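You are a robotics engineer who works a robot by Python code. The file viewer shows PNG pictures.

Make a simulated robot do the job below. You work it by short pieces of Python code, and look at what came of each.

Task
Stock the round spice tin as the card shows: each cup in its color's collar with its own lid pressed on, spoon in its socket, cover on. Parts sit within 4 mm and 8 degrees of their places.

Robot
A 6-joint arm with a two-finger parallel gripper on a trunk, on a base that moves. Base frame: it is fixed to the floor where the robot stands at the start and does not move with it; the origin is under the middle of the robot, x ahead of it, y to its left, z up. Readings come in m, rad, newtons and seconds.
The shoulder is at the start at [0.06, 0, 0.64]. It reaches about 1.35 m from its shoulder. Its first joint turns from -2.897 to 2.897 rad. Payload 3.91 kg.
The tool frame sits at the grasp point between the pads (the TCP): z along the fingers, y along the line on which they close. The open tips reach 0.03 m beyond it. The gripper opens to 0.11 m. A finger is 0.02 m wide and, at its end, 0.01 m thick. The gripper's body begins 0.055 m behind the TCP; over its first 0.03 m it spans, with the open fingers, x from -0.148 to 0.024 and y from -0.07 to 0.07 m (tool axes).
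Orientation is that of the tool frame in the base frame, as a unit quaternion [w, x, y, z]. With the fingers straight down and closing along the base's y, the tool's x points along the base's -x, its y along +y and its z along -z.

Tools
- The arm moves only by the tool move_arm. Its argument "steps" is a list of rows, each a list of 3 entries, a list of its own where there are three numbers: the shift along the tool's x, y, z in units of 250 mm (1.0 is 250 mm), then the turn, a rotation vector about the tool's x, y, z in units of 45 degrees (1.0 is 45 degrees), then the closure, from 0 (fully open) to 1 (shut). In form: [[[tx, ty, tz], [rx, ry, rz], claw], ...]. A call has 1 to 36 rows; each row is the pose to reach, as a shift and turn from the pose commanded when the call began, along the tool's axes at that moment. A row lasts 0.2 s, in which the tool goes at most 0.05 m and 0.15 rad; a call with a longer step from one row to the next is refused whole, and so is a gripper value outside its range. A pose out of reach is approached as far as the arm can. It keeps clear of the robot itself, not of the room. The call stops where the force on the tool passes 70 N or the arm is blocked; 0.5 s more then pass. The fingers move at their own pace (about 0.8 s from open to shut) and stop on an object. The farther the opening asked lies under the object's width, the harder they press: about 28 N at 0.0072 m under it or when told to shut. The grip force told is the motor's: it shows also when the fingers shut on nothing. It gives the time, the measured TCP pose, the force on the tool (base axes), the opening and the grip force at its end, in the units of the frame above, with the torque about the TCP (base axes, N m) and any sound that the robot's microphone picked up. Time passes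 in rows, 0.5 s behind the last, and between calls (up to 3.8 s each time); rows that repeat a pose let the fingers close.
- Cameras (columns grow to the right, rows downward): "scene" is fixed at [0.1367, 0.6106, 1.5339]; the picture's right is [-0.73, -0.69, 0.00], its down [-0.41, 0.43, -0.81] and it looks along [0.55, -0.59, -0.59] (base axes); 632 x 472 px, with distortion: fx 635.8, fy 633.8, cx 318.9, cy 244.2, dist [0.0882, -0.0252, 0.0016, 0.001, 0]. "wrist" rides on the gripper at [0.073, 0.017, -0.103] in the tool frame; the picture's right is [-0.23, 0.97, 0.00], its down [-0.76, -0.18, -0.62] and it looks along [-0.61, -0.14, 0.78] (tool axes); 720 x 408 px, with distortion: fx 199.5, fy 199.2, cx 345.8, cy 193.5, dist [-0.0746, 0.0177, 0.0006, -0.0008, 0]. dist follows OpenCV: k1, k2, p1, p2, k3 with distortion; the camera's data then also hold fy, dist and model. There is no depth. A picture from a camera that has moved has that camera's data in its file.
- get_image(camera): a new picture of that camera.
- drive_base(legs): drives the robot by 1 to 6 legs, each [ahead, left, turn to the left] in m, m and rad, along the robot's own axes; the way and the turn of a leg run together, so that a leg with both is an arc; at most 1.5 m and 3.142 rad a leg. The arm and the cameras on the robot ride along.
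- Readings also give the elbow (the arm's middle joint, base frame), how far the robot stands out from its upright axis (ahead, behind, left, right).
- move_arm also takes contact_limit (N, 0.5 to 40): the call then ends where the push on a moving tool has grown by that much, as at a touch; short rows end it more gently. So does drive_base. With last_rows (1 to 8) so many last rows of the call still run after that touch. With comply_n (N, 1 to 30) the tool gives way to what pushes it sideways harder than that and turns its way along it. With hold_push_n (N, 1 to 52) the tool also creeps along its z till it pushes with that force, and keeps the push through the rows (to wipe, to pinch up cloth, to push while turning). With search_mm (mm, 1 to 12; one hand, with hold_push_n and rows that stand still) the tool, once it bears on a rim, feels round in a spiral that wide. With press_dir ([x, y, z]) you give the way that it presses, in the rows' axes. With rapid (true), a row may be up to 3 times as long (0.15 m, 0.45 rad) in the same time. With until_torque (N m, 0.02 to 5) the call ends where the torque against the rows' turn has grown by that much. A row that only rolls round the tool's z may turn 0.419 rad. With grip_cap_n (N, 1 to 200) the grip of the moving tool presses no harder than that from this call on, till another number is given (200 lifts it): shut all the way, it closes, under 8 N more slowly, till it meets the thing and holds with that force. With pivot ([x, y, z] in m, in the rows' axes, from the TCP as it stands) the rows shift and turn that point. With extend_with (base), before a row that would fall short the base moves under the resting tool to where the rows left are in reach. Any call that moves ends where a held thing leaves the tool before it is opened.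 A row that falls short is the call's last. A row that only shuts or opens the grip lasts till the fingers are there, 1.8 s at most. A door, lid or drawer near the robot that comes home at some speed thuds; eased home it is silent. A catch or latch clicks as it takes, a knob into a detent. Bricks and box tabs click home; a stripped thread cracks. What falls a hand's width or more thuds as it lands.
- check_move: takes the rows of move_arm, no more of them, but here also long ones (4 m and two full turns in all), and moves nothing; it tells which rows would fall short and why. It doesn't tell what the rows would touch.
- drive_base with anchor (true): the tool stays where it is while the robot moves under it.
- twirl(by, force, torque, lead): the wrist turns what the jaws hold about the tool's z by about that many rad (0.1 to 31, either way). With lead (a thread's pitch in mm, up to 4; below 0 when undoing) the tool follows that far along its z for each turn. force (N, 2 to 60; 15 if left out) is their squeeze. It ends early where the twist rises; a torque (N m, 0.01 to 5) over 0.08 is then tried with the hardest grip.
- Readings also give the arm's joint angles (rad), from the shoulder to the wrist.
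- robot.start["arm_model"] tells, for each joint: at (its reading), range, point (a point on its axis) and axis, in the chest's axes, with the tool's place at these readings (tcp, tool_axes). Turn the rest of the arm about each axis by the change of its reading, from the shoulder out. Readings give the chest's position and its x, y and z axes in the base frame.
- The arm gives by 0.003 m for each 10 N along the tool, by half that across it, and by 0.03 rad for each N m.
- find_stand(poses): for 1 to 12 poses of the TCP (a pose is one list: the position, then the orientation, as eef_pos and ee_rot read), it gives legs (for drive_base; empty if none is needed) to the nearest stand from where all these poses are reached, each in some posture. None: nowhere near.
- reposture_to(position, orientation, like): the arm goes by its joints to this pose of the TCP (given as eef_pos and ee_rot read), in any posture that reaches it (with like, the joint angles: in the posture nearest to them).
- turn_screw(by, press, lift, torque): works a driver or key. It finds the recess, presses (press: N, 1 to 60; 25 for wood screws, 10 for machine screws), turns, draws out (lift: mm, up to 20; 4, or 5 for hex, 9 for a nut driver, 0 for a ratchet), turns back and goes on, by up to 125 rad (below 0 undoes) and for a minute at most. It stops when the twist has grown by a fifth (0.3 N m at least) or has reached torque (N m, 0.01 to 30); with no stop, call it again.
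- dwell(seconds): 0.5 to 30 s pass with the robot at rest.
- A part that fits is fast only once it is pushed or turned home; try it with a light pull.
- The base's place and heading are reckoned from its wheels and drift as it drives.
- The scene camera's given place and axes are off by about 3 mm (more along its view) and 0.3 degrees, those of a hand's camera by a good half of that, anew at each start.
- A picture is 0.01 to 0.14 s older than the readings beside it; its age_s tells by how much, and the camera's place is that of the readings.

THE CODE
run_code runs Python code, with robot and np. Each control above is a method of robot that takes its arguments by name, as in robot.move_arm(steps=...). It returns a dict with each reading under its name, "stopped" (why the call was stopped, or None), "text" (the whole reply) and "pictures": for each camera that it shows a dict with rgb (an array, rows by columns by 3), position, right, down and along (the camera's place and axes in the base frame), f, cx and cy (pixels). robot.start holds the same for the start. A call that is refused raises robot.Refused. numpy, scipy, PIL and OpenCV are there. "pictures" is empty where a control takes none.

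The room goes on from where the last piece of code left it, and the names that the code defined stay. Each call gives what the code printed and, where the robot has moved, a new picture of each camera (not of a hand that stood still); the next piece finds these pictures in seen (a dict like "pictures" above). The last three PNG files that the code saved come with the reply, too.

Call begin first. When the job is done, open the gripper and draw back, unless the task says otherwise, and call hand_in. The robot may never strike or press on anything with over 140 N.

Request:
begin()

```text
The code runs in /workdir/runs/start0.
time_s: 0.0
eef_pos: [0.5782, -0.3116, 1.1815]
ee_rot: [-0.001, 0.001, 1.0, 0.0]
force: [-1.0, -0.4, 0.4]
wrist_torque: [0.01, 0.04, 0.02]
grip_width: 0.1101
grip_force: 0.0
joint angles: [0.541, 0.047, 0.0, 1.316, 0.0, 1.777, -0.541]
elbow: [0.1232, -0.0357, 1.2316]
robot x, y, heading: [-0.0033, -0.0039, 0.0]
stands out: [0.727, 0.305, 0.305, 0.381]
chest position: [0.0617, 0.0, 0.6389]
chest axes: [[1.0, 0.0, -0.0029], [0.0, 1.0, 0.0011], [0.0029, -0.0011, 1.0]]
at 0 s; pictures: scene, wrist
```

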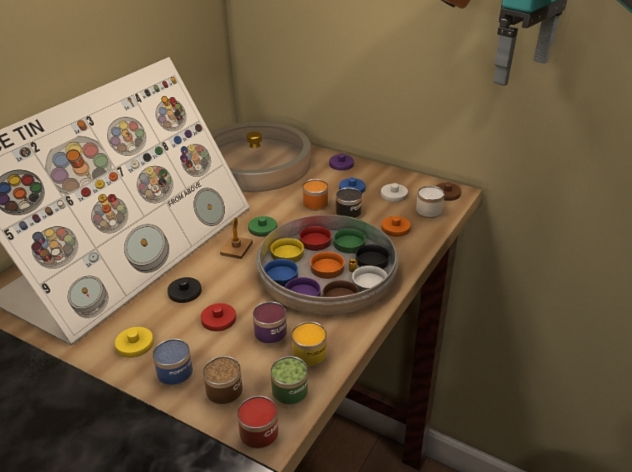

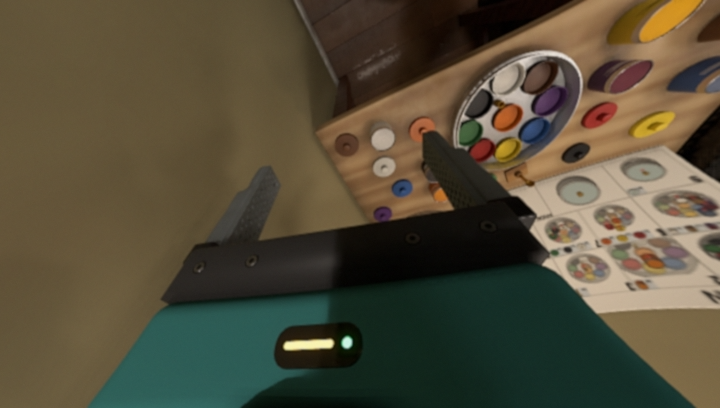

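```python
import numpy as np, cv2, time, os
from PIL import Image
s=robot.start
print(s.keys())
for k,v in s.items():
    if k!='pictures': print(k, v)
for c,p in s['pictures'].items():
    print(c,{k:v for k,v in p.items() if k!='rgb'})
print(os.getcwd(), os.listdir('.'))
im=s['pictures']['scene']['rgb']
Image.fromarray(im[40:350,0:270]).resize((1080,1240),Image.LANCZOS).save('a.png')
Image.fromarray(im[110:460,100:490]).resize((1365,1225),Image.LANCZOS).save('b.png')
```

```text
dict_keys(['stopped', 'text', 'time_s', 'eef_pos', 'ee_rot', 'force', 'wrist_torque', 'grip_width', 'grip_force', 'joint angles', 'elbow', 'robot x, y, heading', 'stands out', 'chest position', 'chest axes', 'pictures', 'arm_model'])
stopped None
text time_s: 0.0
eef_pos: [0.5782, -0.3116, 1.1815]
ee_rot: [-0.001, 0.001, 1.0, 0.0]
force: [-1.0, -0.4, 0.4]
wrist_torque: [0.01, 0.04, 0.02]
grip_width: 0.1101
grip_force: 0.0
joint angles: [0.541, 0.047, 0.0, 1.316, 0.0, 1.777, -0.541]
elbow: [0.1232, -0.0357, 1.2316]
robot x, y, heading: [-0.0033, -0.0039, 0.0]
stands out: [0.727, 0.305, 0.305, 0.381]
chest position: [0.0617, 0.0, 0.6389]
chest axes: [[1.0, 0.0, -0.0029], [0.0, 1.0, 0.0011], [0.0029, -0.0011, 1.0]]
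time_s 0.0
eef_pos [0.5782, -0.3116, 1.1815]
ee_rot [-0.001, 0.001, 1.0, 0.0]
force [-1.0, -0.4, 0.4]
wrist_torque [0.01, 0.04, 0.02]
grip_width 0.1101
grip_force 0.0
joint angles [0.541, 0.047, 0.0, 1.316, 0.0, 1.777, -0.541]
elbow [0.1232, -0.0357, 1.2316]
robot x, y, heading [-0.0033, -0.0039, 0.0]
stands out [0.727, 0.305, 0.305, 0.381]
chest position [0.0617, 0.0, 0.6389]
chest axes [[1.0, 0.0, -0.0029], [0.0, 1.0, 0.0011], [0.0029, -0.0011, 1.0]]
arm_model {'at': [0.54123, 0.04677, 0.0, 1.31563, -0.00087, 1.77727, -0.54123], 'range': [[-2.86234, 2.86234], [-1.46608, 2.05949], [0.0, 0.0], [0.03491, 2.56563], [-2.86234, 2.86234], [-2.00713, 2.00713], [-3.00197, 3.00197]], 'point': [[-0.0014, 0.0006, -0.1493], [-0.0018, 0.0007, 0.0007], [0.0048, -0.0033, 0.1784], [0.0598, -0.0367, 0.5909], [0.1982, -0.1199, 0.6728], [0.51, -0.3074, 0.7509], [0.5103, -0.3076, 0.6809]], 'axis': [[0.0029, -0.0011, -1.0], [0.5152, 0.8571, 0.0005], [0.0, 0.0, 0.0], [0.5152, 0.8571, 0.0005], [0.8379, -0.5038, 0.2097], [0.5154, 0.857, -0.0003], [0.0041, -0.0028, -1.0]], 'slides': [False, False, False, False, False, False, False], 'tcp': [0.5109, -0.308, 0.5459], 'tool_axes': [[-1.0, 0.0002, -0.0041], [0.0002, 1.0, -0.0028], [0.0041, -0.0028, -1.0]]}
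scene {'position': array([0.1367, 0.6106, 1.5339]), 'right': array([-0.7282, -0.6854,  0.    ]), 'down': array([-0.4065,  0.4319, -0.8052]), 'along': array([ 0.5518, -0.5863, -0.5931]), 'f': 635.8, 'cx': 318.9, 'cy': 244.2, 'fy': 633.8, 'dist': array([ 0.0882, -0.0252,  0.0016,  0.001 ,  0.    ]), 'model': 'radial', 'age_s': 0.047}
wrist {'position': array([ 0.5053, -0.2932,  1.2841]), 'right': array([ 2.278e-01,  9.737e-01, -8.000e-04]), 'down': array([ 0.7634, -0.178 ,  0.6209]), 'along': array([ 0.6044, -0.1421, -0.7839]), 'f': 199.5, 'cx': 345.8, 'cy': 193.5, 'fy': 199.2, 'dist': array([-0.0746,  0.0177,  0.0006, -0.0008,  0.    ]), 'model': 'radial', 'age_s': 0.018}
/workdir/runs/start0 ['now.json', '.link', '.new', '.mark', '.shown', 'printed.txt', 'pics']
at 0 s; pictures: a.png, b.png
```

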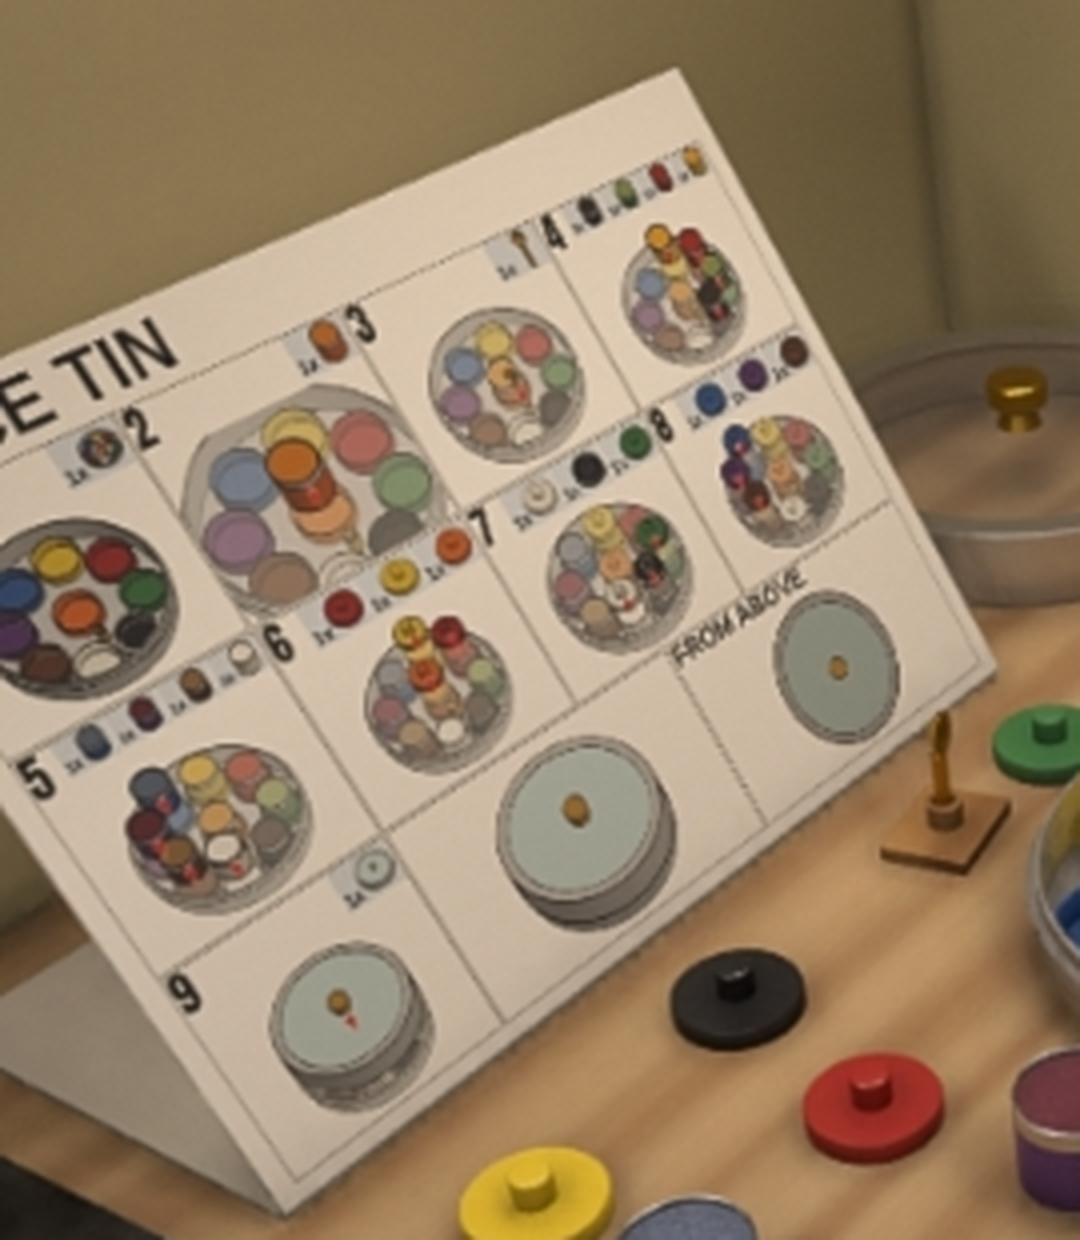

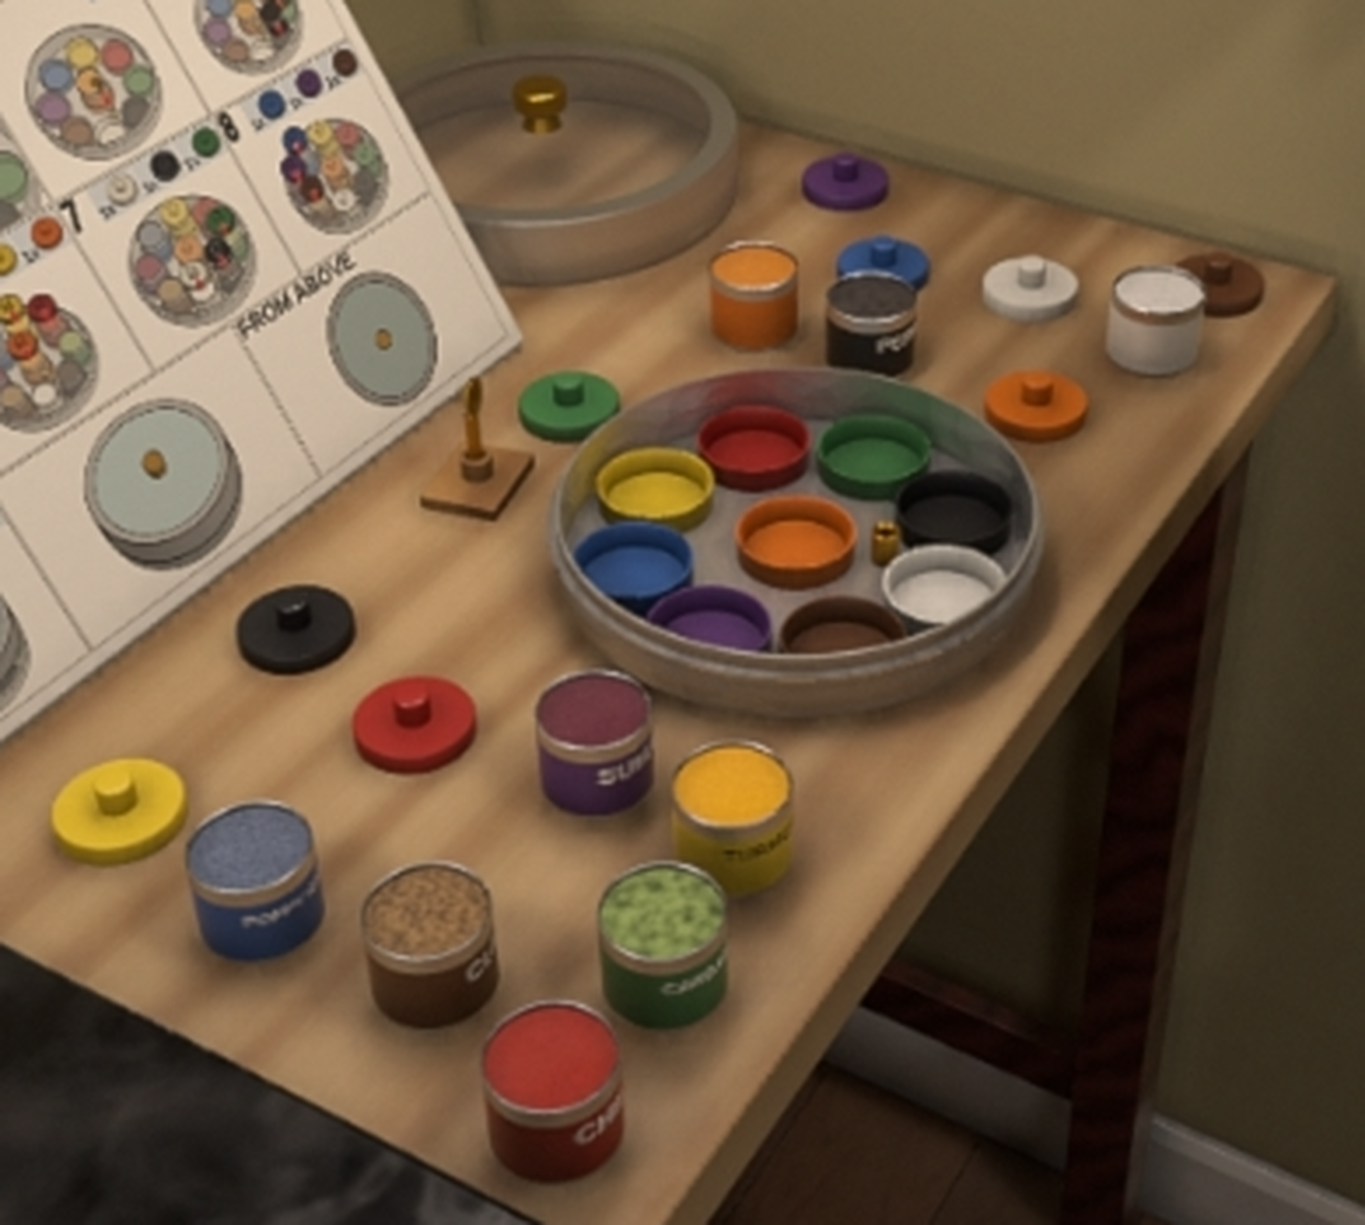

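```python
from scipy.spatial.transform import Rotation as Rot
from scipy.optimize import least_squares
np.set_printoptions(precision=4,suppress=True,linewidth=160)
def camR(p): return np.array([p['right'],p['down'],p['along']],float)
def Kmat(p): return np.array([[p['f'],0,p['cx']],[0,p['fy'],p['cy']],[0,0,1.]])
def proj(p,X):
    X=np.atleast_2d(np.array(X,float))
    c=(X-p['position'])@camR(p).T
    x=c[:,0]/c[:,2];y=c[:,1]/c[:,2];k1,k2,p1,p2,k3=p['dist']
    r2=x*x+y*y;d=1+k1*r2+k2*r2**2+k3*r2**3
    xd=x*d+2*p1*x*y+p2*(r2+2*x*x);yd=y*d+p1*(r2+2*y*y)+2*p2*x*y
    return np.c_[p['f']*xd+p['cx'],p['fy']*yd+p['cy']]
def rays(p,uv):
    uv=np.atleast_2d(np.array(uv,float))
    xd=(uv[:,0]-p['cx'])/p['f'];yd=(uv[:,1]-p['cy'])/p['fy'];x=xd.copy();y=yd.copy()
    k1,k2,p1,p2,k3=p['dist']
    for i in range(60):
        r2=x*x+y*y;d=1+k1*r2+k2*r2**2+k3*r2**3
        x=0.5*x+0.5*(xd-(2*p1*x*y+p2*(r2+2*x*x)))/d;y=0.5*y+0.5*(yd-(p1*(r2+2*y*y)+2*p2*x*y))/d
    v=np.c_[x,y,np.ones(len(x))]@camR(p)
    return v/np.linalg.norm(v,axis=1)[:,None]
def onz(p,uv,z):
    v=rays(p,uv);t=(z-p['position'][2])/v[:,2]
    return p['position']+v*t[:,None]
def tri(obs):
    A=np.zeros((3,3));b=np.zeros(3)
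    for p,uv in obs:
        v=rays(p,uv)[0];M=np.eye(3)-np.outer(v,v);A+=M;b+=M@p['position']
    X=np.linalg.solve(A,b)
    return X,[np.round(proj(p,X)[0]-np.array(uv),1) for p,uv in obs]
S0=s['pictures']['scene'];W0=s['pictures']['wrist']
for n,a,b in [('brownlid',(448.5,186),(346,146)),('whitelid',(394.5,187),(384,168)),('purplelid',(341.5,157),(382,215)),('redlid',(217.5,311),(601,115)),('blacklid',(183.5,284),(577,154)),('yellowlid',(132.5,336),(657,125)),('corner',(481,189),(316,132)),('orangecollar',(327.5,262),(507,118))]:
    print(n,tri([(S0,a),(W0,b)]))
Image.fromarray(W0['rgb'][0:320,300:720]).resize((1260,960),Image.LANCZOS).save('a.png')
```

```text
brownlid (array([ 0.6823, -0.3346,  0.8921]), [array([-0.1, -0.1]), array([-0.1, -0.1])])
whitelid (array([ 0.7563, -0.2621,  0.8908]), [array([0.2, 0.2]), array([0.1, 0.2])])
purplelid (array([ 0.9117, -0.2841,  0.8879]), [array([0.7, 1. ]), array([0.2, 0.9])])
redlid (array([0.7321, 0.1978, 0.8856]), [array([0.8, 0.9]), array([0.3, 0.8])])
blacklid (array([0.8216, 0.1937, 0.8854]), [array([0.4, 0.5]), array([0.2, 0.4])])
yellowlid (array([0.7795, 0.3143, 0.888 ]), [array([0., 0.]), array([0., 0.])])
corner (array([ 0.6431, -0.3906,  0.8768]), [array([-0.3, -0.1]), array([-0.2, -0.3])])
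orangecollar (array([ 0.6937, -0.0015,  0.8881]), [array([-0.1, -0.1]), array([-0.1, -0.2])])
at 0 s; pictures: a.png
```

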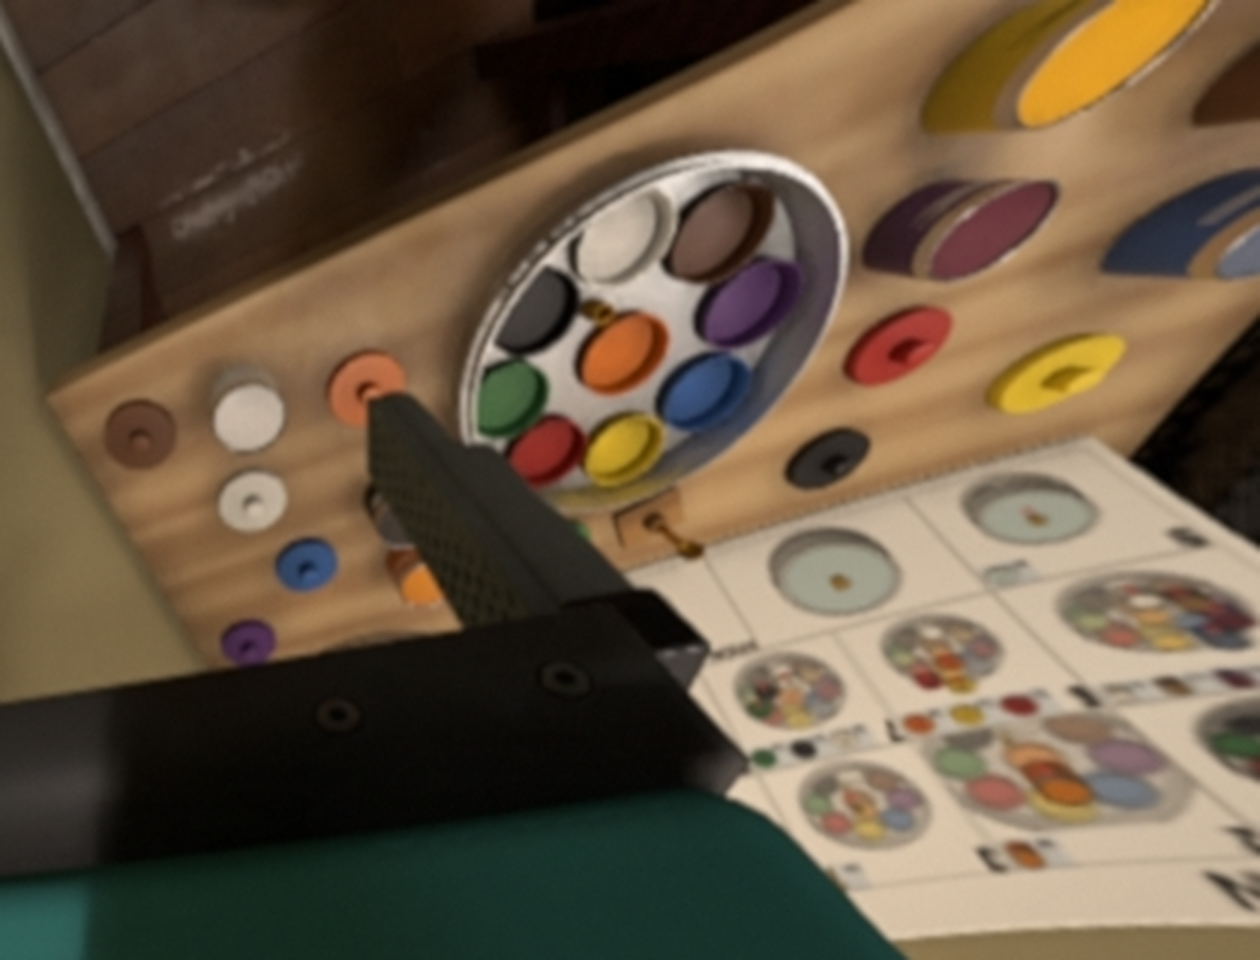

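```python
def ortho(p,z,x0,x1,y0,y1,res=0.001):
    # picture: up=+x, left=+y
    xs=np.arange(x1,x0,-res);ys=np.arange(y1,y0,-res)
    X,Y=np.meshgrid(xs,ys,indexing='ij')
    P=np.c_[X.ravel(),Y.ravel(),np.full(X.size,z)]
    uv=proj(p,P).astype(np.float32)
    c=(P-p['position'])@camR(p).T
    bad=(c[:,2]<=0)|(np.hypot(c[:,0],c[:,1])>2.6*c[:,2])
    uv[bad]=-100
    return cv2.remap(p['rgb'],uv[:,0].reshape(X.shape),uv[:,1].reshape(X.shape),cv2.INTER_CUBIC)
def grid(im,x0,x1,y0,y1,res,step):
    im=im.copy()
    for x in np.arange(np.ceil(x0/step)*step,x1,step):
        r=int(round((x1-x)/res));cv2.line(im,(0,r),(im.shape[1],r),(0,255,255),1);cv2.putText(im,'%.3f'%x,(2,r-2),0,0.4,(255,255,255),1)
    for y in np.arange(np.ceil(y0/step)*step,y1,step):
        c=int(round((y1-y)/res));cv2.line(im,(c,0),(c,im.shape[0]),(0,255,255),1);cv2.putText(im,'%.3f'%y,(c+2,12),0,0.4,(255,255,255),1)
    return im
b=(0.45,1.2,-0.5,0.55)
Image.fromarray(grid(ortho(S0,0.872,*b,0.0008),*b,0.0008,0.1)).save('a.png')
print(onz(S0,[(71.5,343),(249,208),(0,310)],0.872))
print(tri([(S0,(71.5,343)),(W0,(663,146))]))
# card top-right: same y as bottom right roughly
v=rays(S0,[(169,57)])[0]
for z in [1.0,1.05,1.1,1.15]: print(onz(S0,[(169,57)],z))
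```

```text
[[ 0.8469  0.3733  0.872 ]
 [ 0.9291 -0.0374  0.872 ]
 [ 0.989   0.4092  0.872 ]]
(array([0.8434, 0.3753, 0.8789]), [array([-1.1, -1.5]), array([-0.6, -1. ])])
[[ 1.3921 -0.2146  1.    ]]
[[ 1.2745 -0.1373  1.05  ]]
[[ 1.1569 -0.06    1.1   ]]
[[1.0394 0.0173 1.15  ]]
at 0 s; pictures: a.png
```

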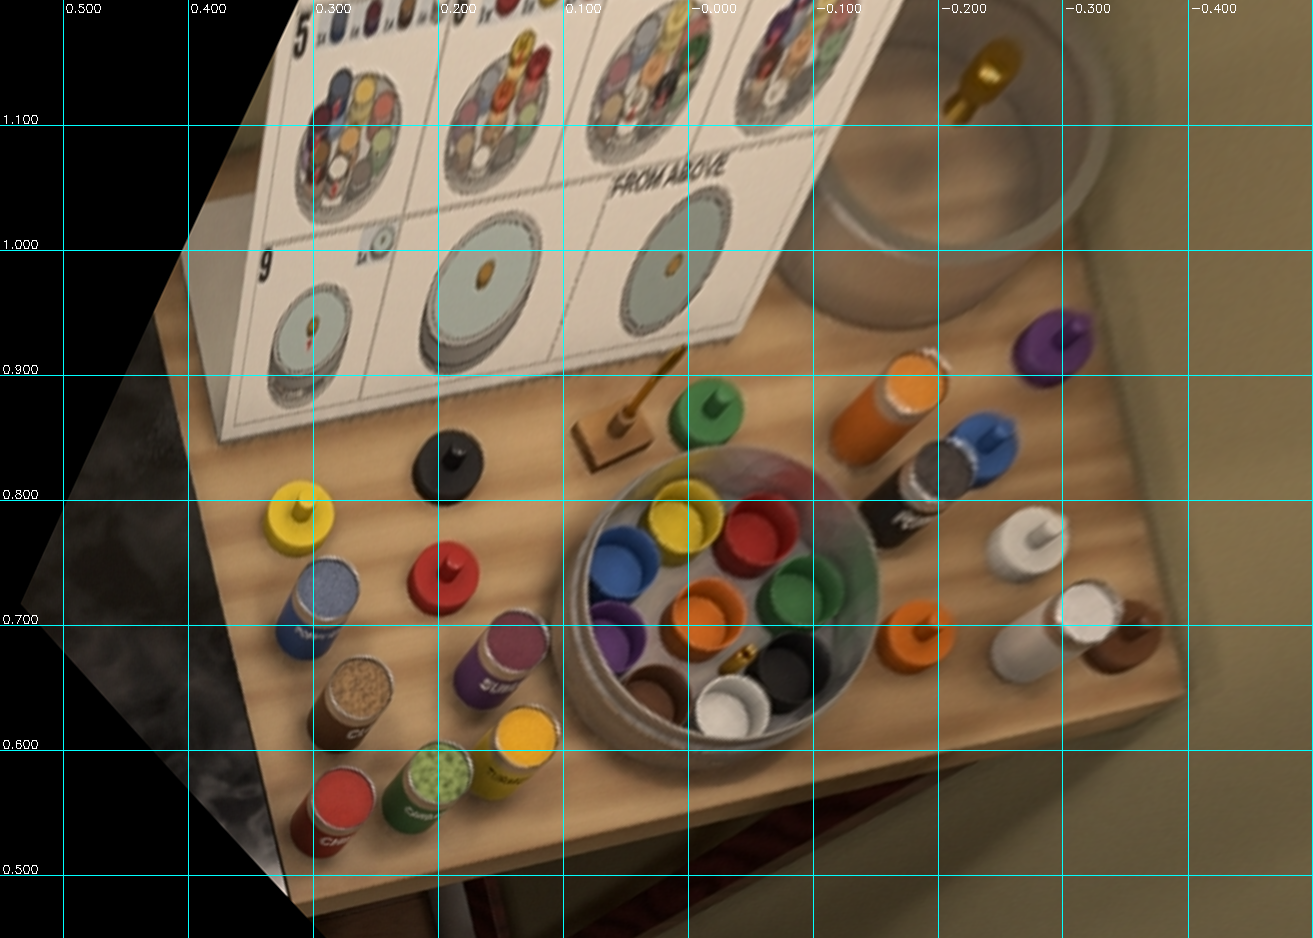

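```python
R0=np.diag([-1.,1,-1])
def Ryaw(deg,tilt=0,roll=0):
    # tilt>0: fingers swing toward tool -x (away from the camera)
    return Rot.from_euler('z',deg,degrees=True).as_matrix()@R0@Rot.from_euler('y',-tilt,degrees=True).as_matrix()@Rot.from_euler('x',roll,degrees=True).as_matrix()
def q2R(q): return Rot.from_quat([q[1],q[2],q[3],q[0]]).as_matrix()
class St: pass
G=St();G.last=s;G.claw=0.0;G.pics={}
def upd(r):
    G.last=r;return r
def pose(): return np.array(G.last['eef_pos'],float),q2R(G.last['ee_rot'])
def brief(r=None):
    r=r or G.last
    R=q2R(r['ee_rot']);e=Rot.from_matrix(R@R0.T).as_euler('xyz',degrees=True)
    extra=[l for l in r['text'].split('\n') if not l.startswith(('time_s','eef_pos','ee_rot','force:','wrist_torque','grip_','joint ang','elbow','robot x','stands','chest'))]
    print('t',r['time_s'],'p',r['eef_pos'],'rpy',np.round(e,2),'F',r['force'],'T',r['wrist_torque'],'w',r['grip_width'],'gf',r['grip_force'],'stop',r['stopped'],extra)
def mkrows(wps,claw,v=0.04,w=0.13,ease=True):
    # wps: list of (p,R) absolute
    p0,Rr=pose();rows=[];pa,Ra=p0,Rr
    for pb,Rb in wps:
        pb=np.array(pb,float);rv=Rot.from_matrix(Ra.T@Rb).as_rotvec()
        k=1.5 if ease else 1.0
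        n=max(1,int(np.ceil(k*max(np.linalg.norm(pb-pa)/v,np.linalg.norm(rv)/w))))
        for i in range(1,n+1):
            t=i/n
            if ease: t=t*t*(3-2*t)
            p=pa+(pb-pa)*t;R=Ra@Rot.from_rotvec(rv*t).as_matrix()
            rows.append((p,R))
        pa,Ra=pb,Rb
    return rows
def torows(absrows,claw):
    p0,Rr=pose()
    return [[(Rr.T@(p-p0)/0.25).tolist(),(Rot.from_matrix(Rr.T@R).as_rotvec()/(np.pi/4)).tolist(),float(claw)] for p,R in absrows]
def go(p=None,R=None,claw=None,v=0.04,w=0.13,ease=True,hold=0,quiet=False,**kw):
    p0,Rr=pose()
    p=p0 if p is None else np.array(p,float);R=Rr if R is None else R
    if claw is not None: G.claw=claw
    ar=mkrows([(p,R)],G.claw,v,w,ease);ar+= [ar[-1]]*hold
    while ar:
        ch,ar=ar[:36],ar[36:]
        r=upd(robot.move_arm(steps=torows(ch,G.claw),**kw))
        if r['stopped']: break
    if not quiet or r['stopped']: brief(r)
    return r
def chk(p,R):
    r=robot.check_move(steps=torows([(np.array(p,float),R)],G.claw));print(r['text'])
def snap(name,cam='wrist'):
    r=robot.get_image(camera=cam);p=dict(r['pictures'][cam]);p['tcp'],p['R']=pose();G.pics[name]=p;return p
def crop(p,x0,y0,x1,y1,k=4,fn='a.png',gamma=1.0):
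    im=p['rgb'][y0:y1,x0:x1]
    if gamma!=1: im=(255*(im/255.)**gamma).astype(np.uint8)
    Image.fromarray(im).resize(((x1-x0)*k,(y1-y0)*k),Image.BICUBIC).save(fn)
def cl(width): return float(np.clip(1-width/0.11,0,1))
chk([0.66,-0.02,1.12],Ryaw(11))
r=go([0.66,-0.02,1.12],Ryaw(11))
print(r['text'])
p=snap('w1');print({k:v for k,v in p.items() if k!='rgb'})
```

```text
every row is in reach
t 3.6 p [0.6567, -0.0184, 1.1191] rpy [-0.23  0.02 11.25] F [0.0, 0.2, 0.0] T [0.01, 0.01, -0.02] w 0.1101 gf 0.0 stop None ["joints allow a turn about the tool's z of: [3.142, -2.793]"]
time_s: 3.6
eef_pos: [0.6567, -0.0184, 1.1191]
ee_rot: [0.0, -0.098, 0.995, -0.002]
force: [0.0, 0.2, 0.0]
wrist_torque: [0.01, 0.01, -0.02]
grip_width: 0.1101
grip_force: 0.0
joint angles: [0.028, 0.012, 0.0, 1.47, -0.003, 1.656, -0.222]
elbow: [0.1112, -0.0017, 1.2335]
joints allow a turn about the tool's z of: [3.142, -2.793]
robot x, y, heading: [-0.0033, -0.0039, 0.0]
stands out: [0.804, 0.305, 0.305, 0.305]
chest position: [0.0624, 0.0005, 0.6388]
chest axes: [[1.0, 0.0, -0.003], [0.0, 1.0, 0.0001], [0.003, -0.0001, 1.0]]
{'position': array([ 0.5824, -0.0136,  1.224 ]), 'right': array([ 0.0339,  0.9994, -0.0039]), 'down': array([ 0.7818, -0.0242,  0.6231]), 'along': array([ 0.6226, -0.0241, -0.7821]), 'f': 199.5, 'cx': 345.8, 'cy': 193.5, 'fy': 199.2, 'dist': array([-0.0746,  0.0177,  0.0006, -0.0008,  0.    ]), 'model': 'radial', 'age_s': 0.015, 'tcp': array([ 0.6567, -0.0184,  1.1191]), 'R': array([[-0.9808, -0.1951,  0.0004],
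       [-0.1951,  0.9808, -0.004 ],
       [ 0.0004, -0.004 , -1.    ]])}
at 4 s; pictures: scene, wrist
```

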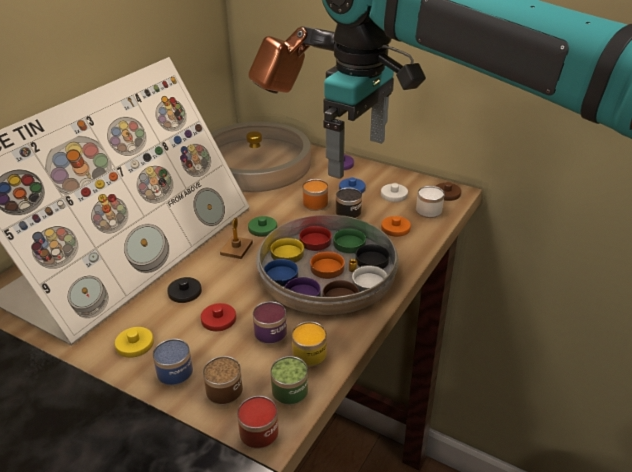

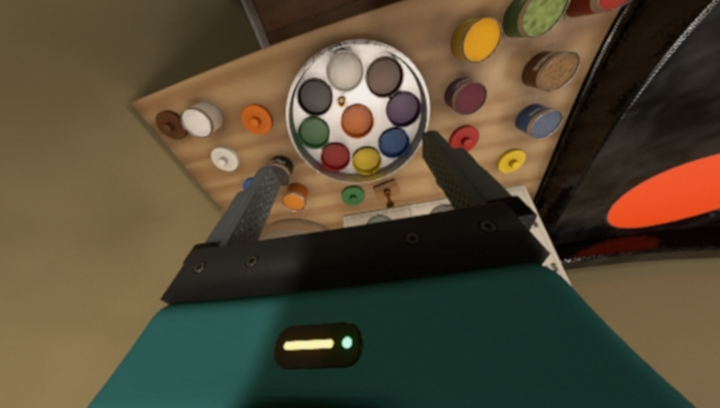

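```python
cn=np.array([-0.85,-0.17,0.5]);cn/=np.linalg.norm(cn);c0=np.array([0.888,0.168,0.872]);cu=np.array([-0.196,0.98,0]);cu/=np.linalg.norm(cu);cv_=np.cross(cu,cn);cv_*=np.sign(cv_[2]);print(cv_)
def cardpt(u,v,d): return c0+cu*u+cv_*v+cn*d
Rt=Ryaw(11.3,55);print(Rt[:,2])
pt=cardpt(-0.03,0.22,0.10);print(pt);chk(pt,Rt)
go([0.75,0.05,1.14],Ryaw(11.3,40))
go(pt,Rt)
p=snap('card1')
def cardview(p,u0=0.23,u1=-0.23,v0=0.32,v1=0,res=0.0004):
    U,V=np.meshgrid(np.arange(u0,u1,-res),np.arange(v0,v1,-res))
    P=c0+U.reshape(-1,1)*cu+V.reshape(-1,1)*cv_
    uv=proj(p,P).astype(np.float32)
    return cv2.remap(p['rgb'],uv[:,0].reshape(U.shape),uv[:,1].reshape(U.shape),cv2.INTER_CUBIC)
Image.fromarray(cardview(p)).save('a.png')
```

```text
[0.4899 0.098  0.8662]
[ 0.8033  0.1605 -0.5736]
[0.9167 0.1432 1.1125]
every row is in reach
t 5.8 p [0.7523, 0.05, 1.141] rpy [  0.15 -39.83  11.05] F [0.4, -0.1, -0.1] T [-0.01, 0.03, 0.01] w 0.1101 gf 0.0 stop None ["joints allow a turn about the tool's z of: [3.142, -2.793]"]
t 8.0 p [0.9175, 0.1433, 1.1127] rpy [ -0.09 -55.18  11.57] F [0.0, 0.1, 0.0] T [0.0, -0.02, 0.01] w 0.1101 gf 0.1 stop None ["joints allow a turn about the tool's z of: [2.967, -2.793]"]
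at 8 s; pictures: scene, wrist, a.png
```

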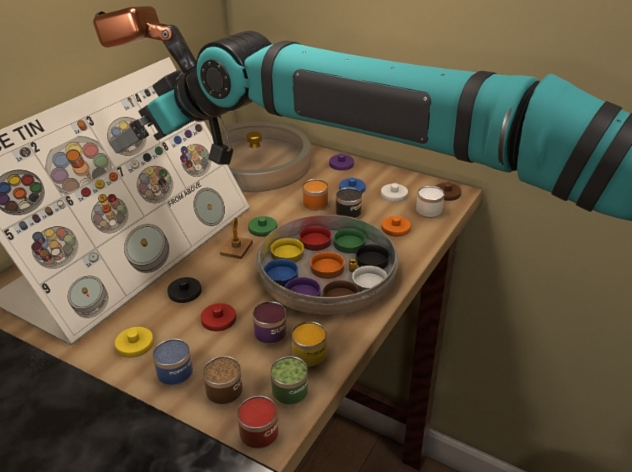

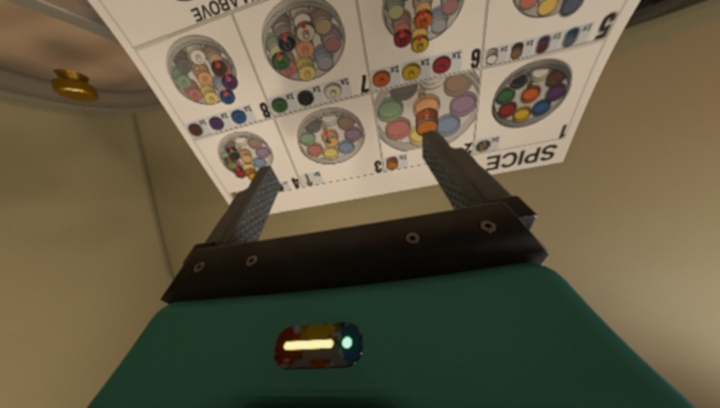

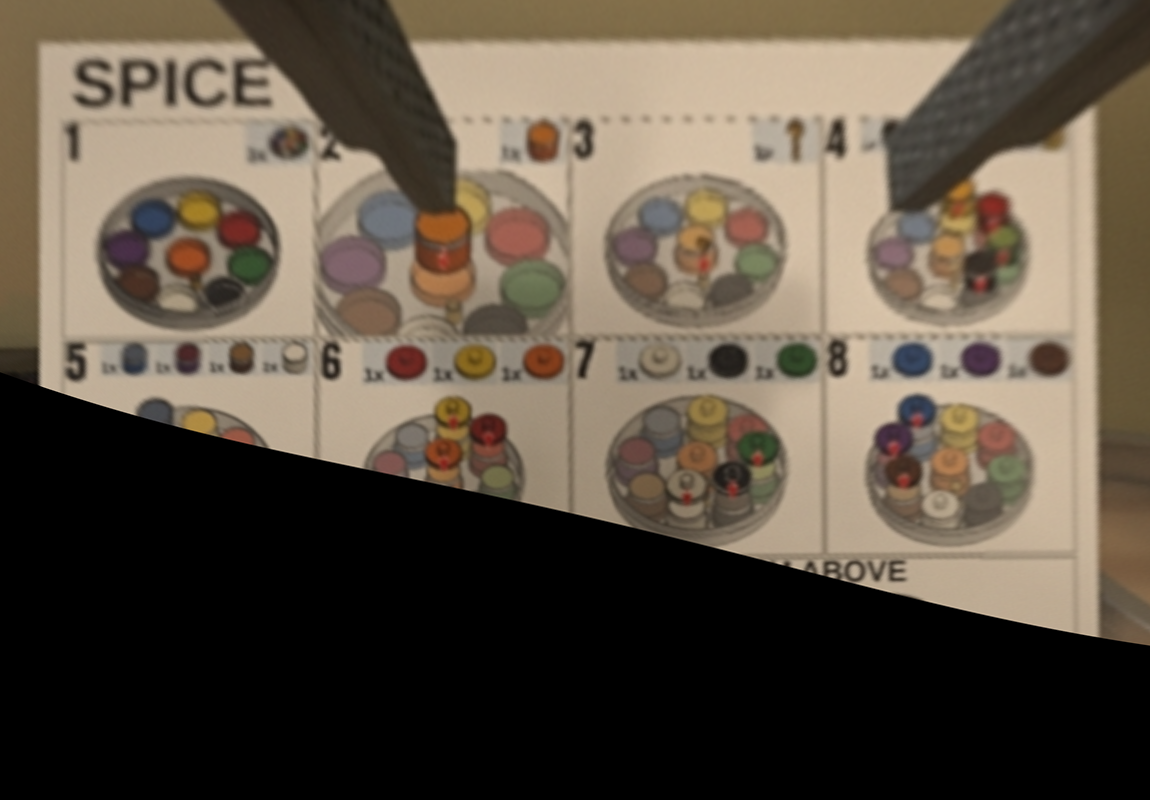

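```python
Rt=Ryaw(11.3,62)
go(cardpt(-0.045,0.26,0.055),Rt,v=0.025)
p=snap('card2')
Image.fromarray(cardview(p,0.12,-0.2,0.3,0.15,0.00022)).save('a.png')
go(cardpt(-0.045,0.19,0.06),Rt,v=0.025)
p=snap('card3')
Image.fromarray(cardview(p,0.12,-0.2,0.25,0.08,0.00022)).save('b.png')
```

```text
t 9.4 p [0.9745, 0.1406, 1.1249] rpy [  0.28 -61.8   10.94] F [0.4, 0.3, -0.5] T [-0.01, 0.01, -0.02] w 0.1101 gf 0.1 stop None ["joints allow a turn about the tool's z of: [3.142, -2.793]"]
t 10.8 p [0.9399, 0.1318, 1.0666] rpy [ -0.39 -62.19  11.77] F [-0.7, 0.0, -0.9] T [-0.01, -0.02, 0.02] w 0.1101 gf 0.0 stop None ["joints allow a turn about the tool's z of: [3.142, -2.793]"]
at 11 s; pictures: scene, wrist, a.png, b.png
```

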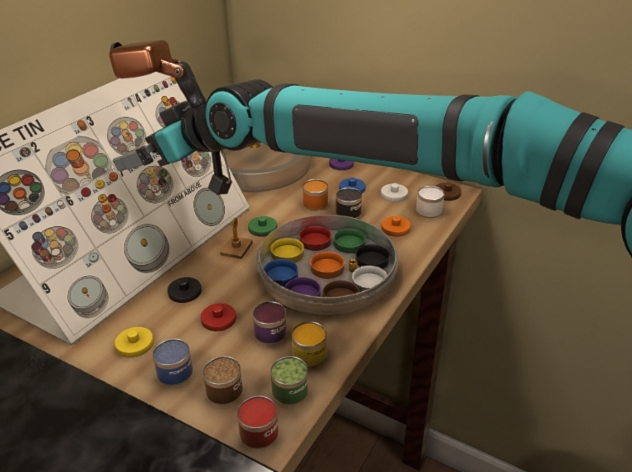

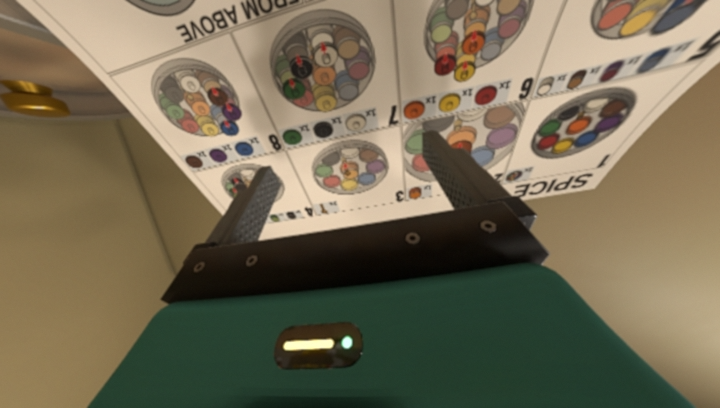

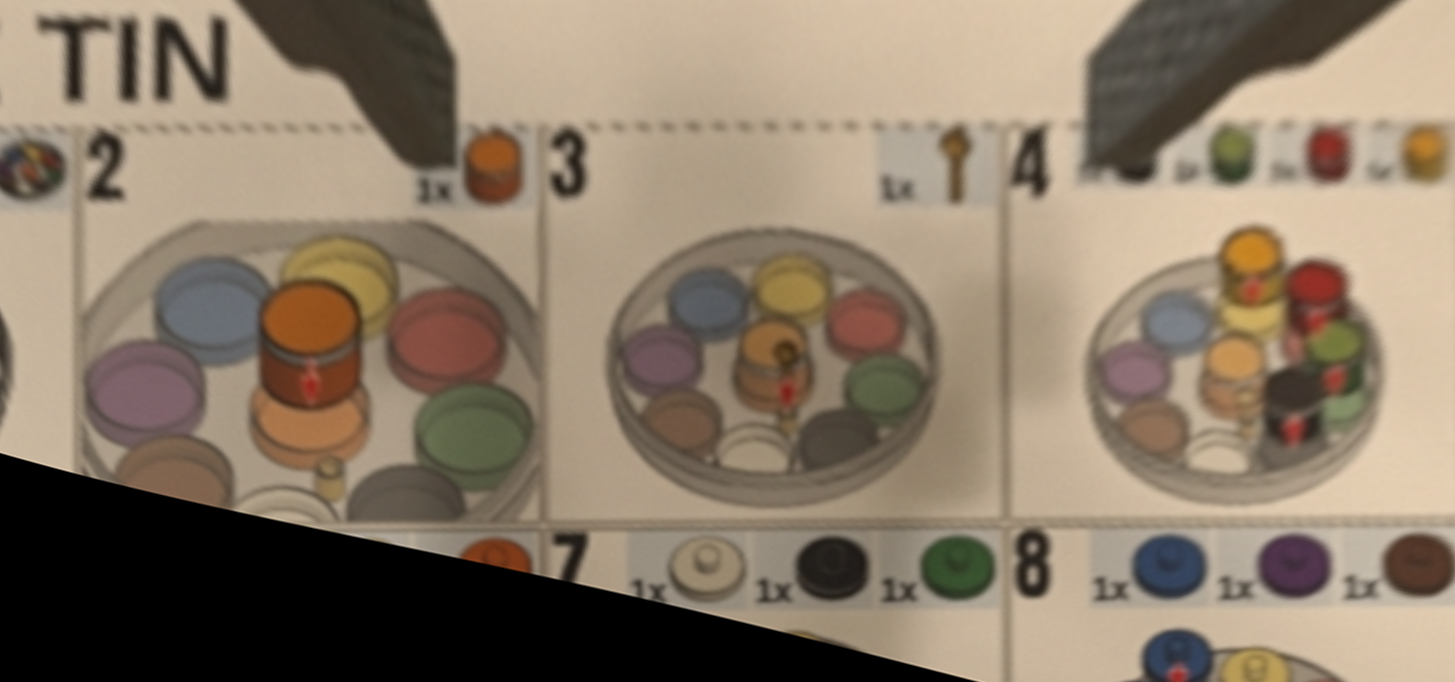

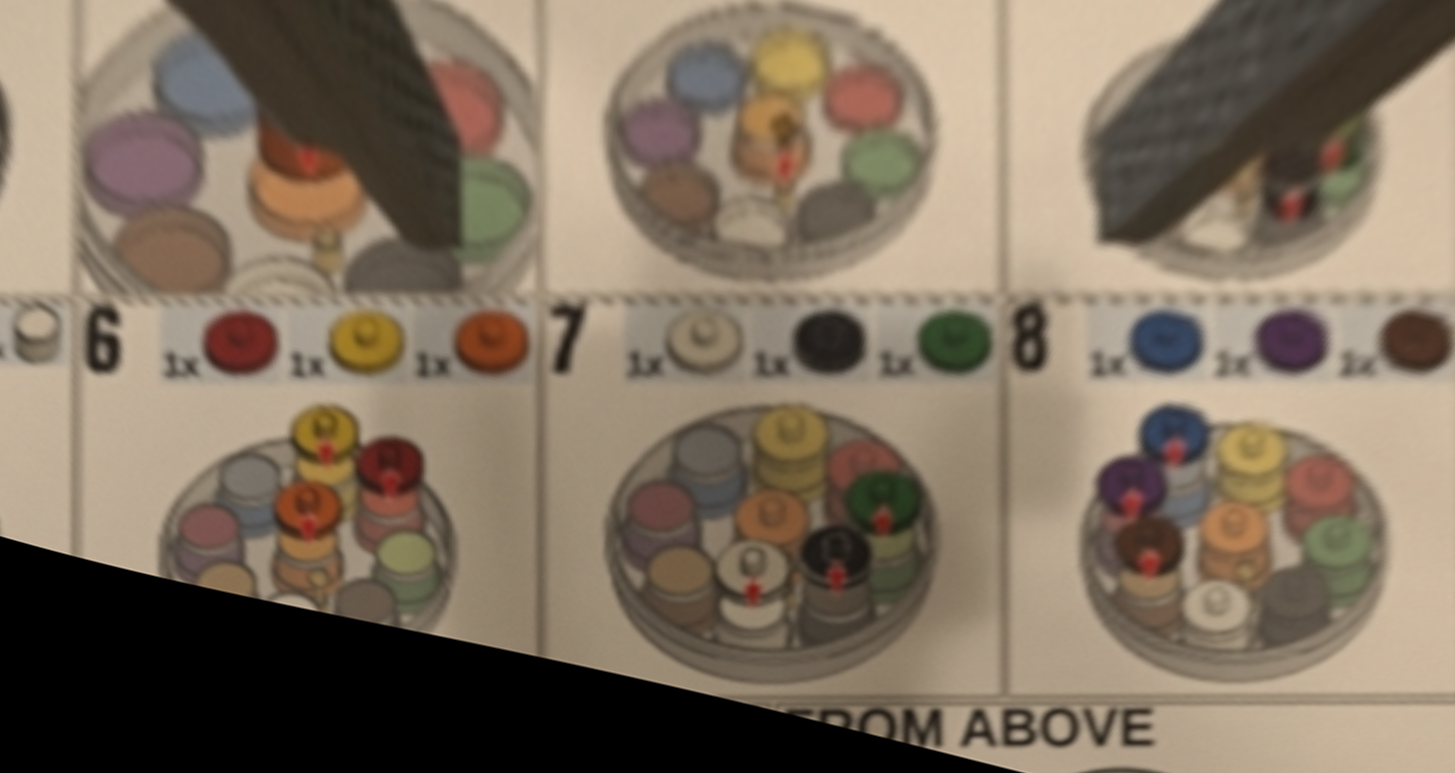

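```python
go(cardpt(-0.045,0.22,0.17),Ryaw(11.3,50))
go([0.68,0.0,1.08],Ryaw(11.3))
crop(S0,330,330,632,472,4,'a.png',0.6)
crop(W0,270,0,400,150,7,'b.png',0.6)
```

```text
t 12.2 p [0.8624, 0.1171, 1.1482] rpy [ -0.   -50.04  11.4 ] F [0.4, 0.3, 0.5] T [0.0, -0.02, -0.02] w 0.1101 gf 0.1 stop None ["joints allow a turn about the tool's z of: [2.967, -2.793]"]
t 14.9 p [0.6774, 0.0006, 1.0783] rpy [-0.01 -0.11 11.14] F [-0.3, 0.3, 0.2] T [0.0, -0.02, 0.02] w 0.1101 gf 0.0 stop None ["joints allow a turn about the tool's z of: [3.142, -2.793]"]
at 15 s; pictures: scene, wrist, a.png, b.png
```

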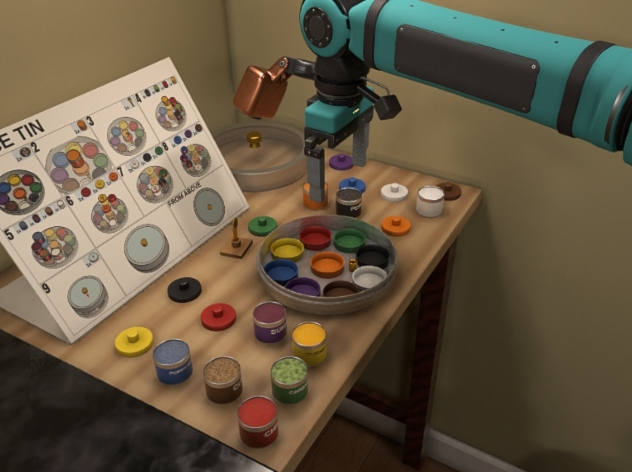

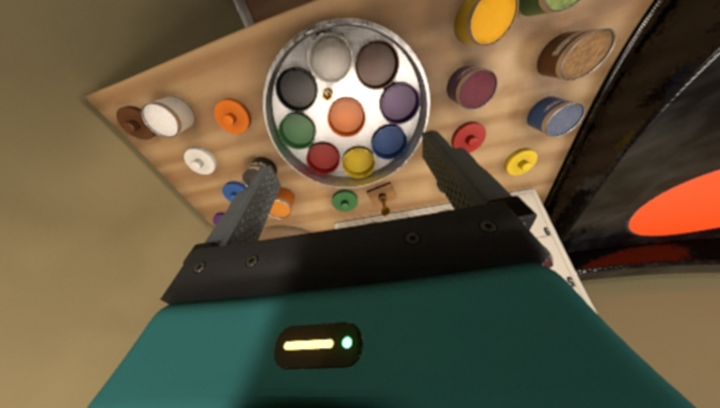

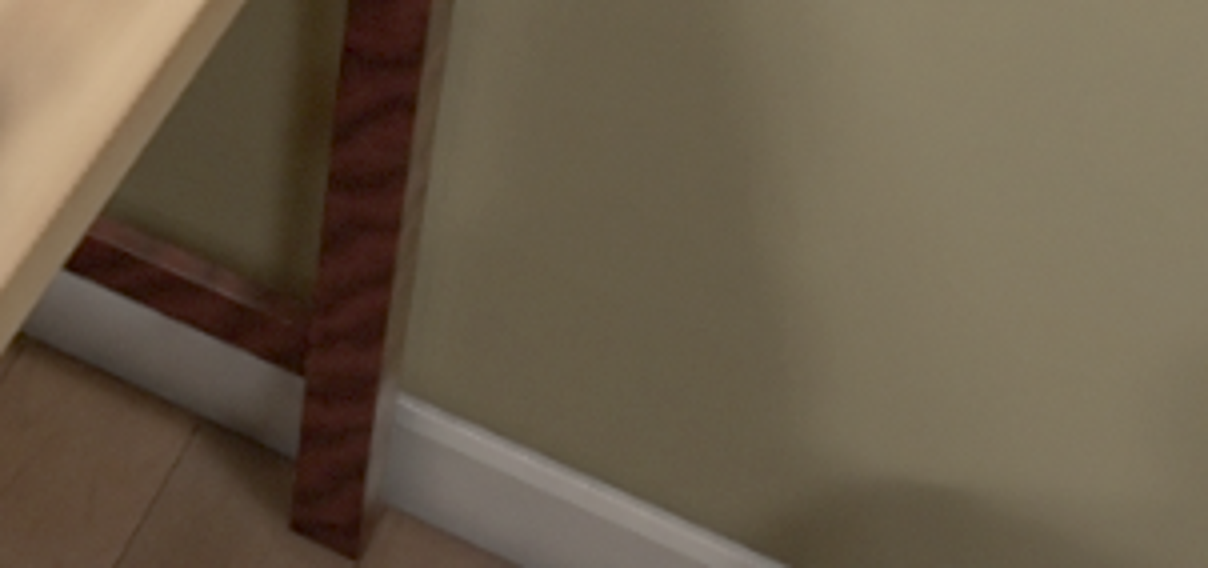

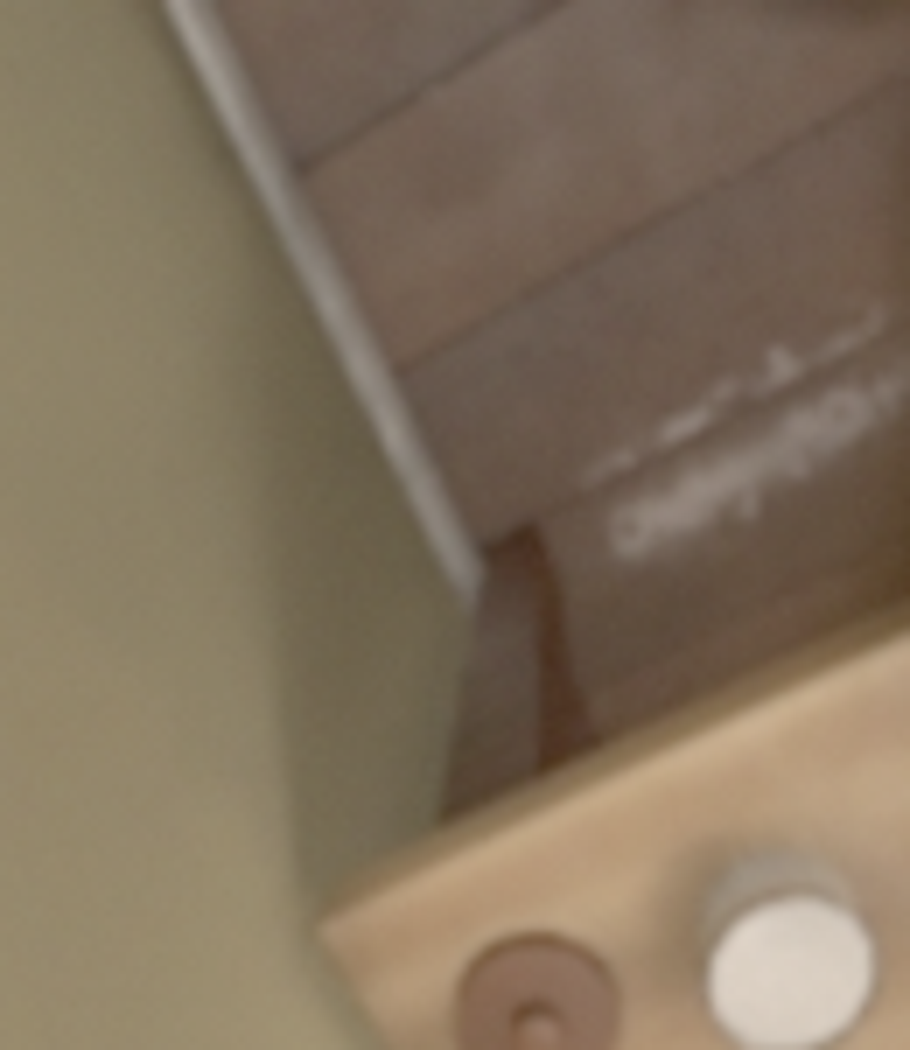

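```python
th=np.radians(11.3);ea=np.array([np.cos(th),np.sin(th),0]);eb=np.array([-np.sin(th),np.cos(th),0])
def ab(P): P=np.atleast_2d(P);return np.c_[P@ea,P@eb,P[:,2]]
print(ab(onz(S0,[(330+25/4,330+335/4),(330+290/4,330+455/4),(330+500/4,330+563/4)],0)))
print(ab(onz(W0,[(270+198/7,0),(270+480/7,545/7)],0)))
print('wall top of skirting');
for z in [0.07,0.08,0.1]: print(z,ab(onz(S0,[(330+400/4,330+393/4),(330+785/4,330+565/4)],z))[:,1],ab(onz(W0,[(270+165/7,0),(270+465/7,600/7)],z))[:,1])
print('table',ab(onz(S0,[(481,189),(314,146),(290,472)],0.872)))
print('corner',ab(onz(S0,[(237,123)],0.9)),ab(onz(S0,[(237,123)],0.87)))
print(ab([[0.6823,-0.3346,0.89],[0.9117,-0.2841,0.89],[0.5782,-0.3116,1.18]]))
```

```text
[[ 0.8619 -0.4997  0.    ]
 [ 0.6505 -0.5102  0.    ]
 [ 0.4937 -0.5091  0.    ]]
[[ 0.1859 -0.5232  0.    ]
 [ 0.5766 -0.4959  0.    ]]
wall top of skirting
0.07 [-0.547  -0.5578] [-0.5352 -0.5178]
0.08 [-0.5394 -0.5501] [-0.534  -0.5167]
0.1 [-0.5241 -0.5346] [-0.5315 -0.5145]
table [[ 0.5554 -0.5167  0.872 ]
 [ 0.9337 -0.4972  0.872 ]
 [ 0.5195  0.2101  0.872 ]]
corner [[ 1.1116 -0.4532  0.9   ]] [[ 1.1522 -0.5017  0.87  ]]
[[ 0.6035 -0.4618  0.89  ]
 [ 0.8384 -0.4572  0.89  ]
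 [ 0.5059 -0.4189  1.18  ]]
at 15 s; pictures: none, as the robot has not moved
```

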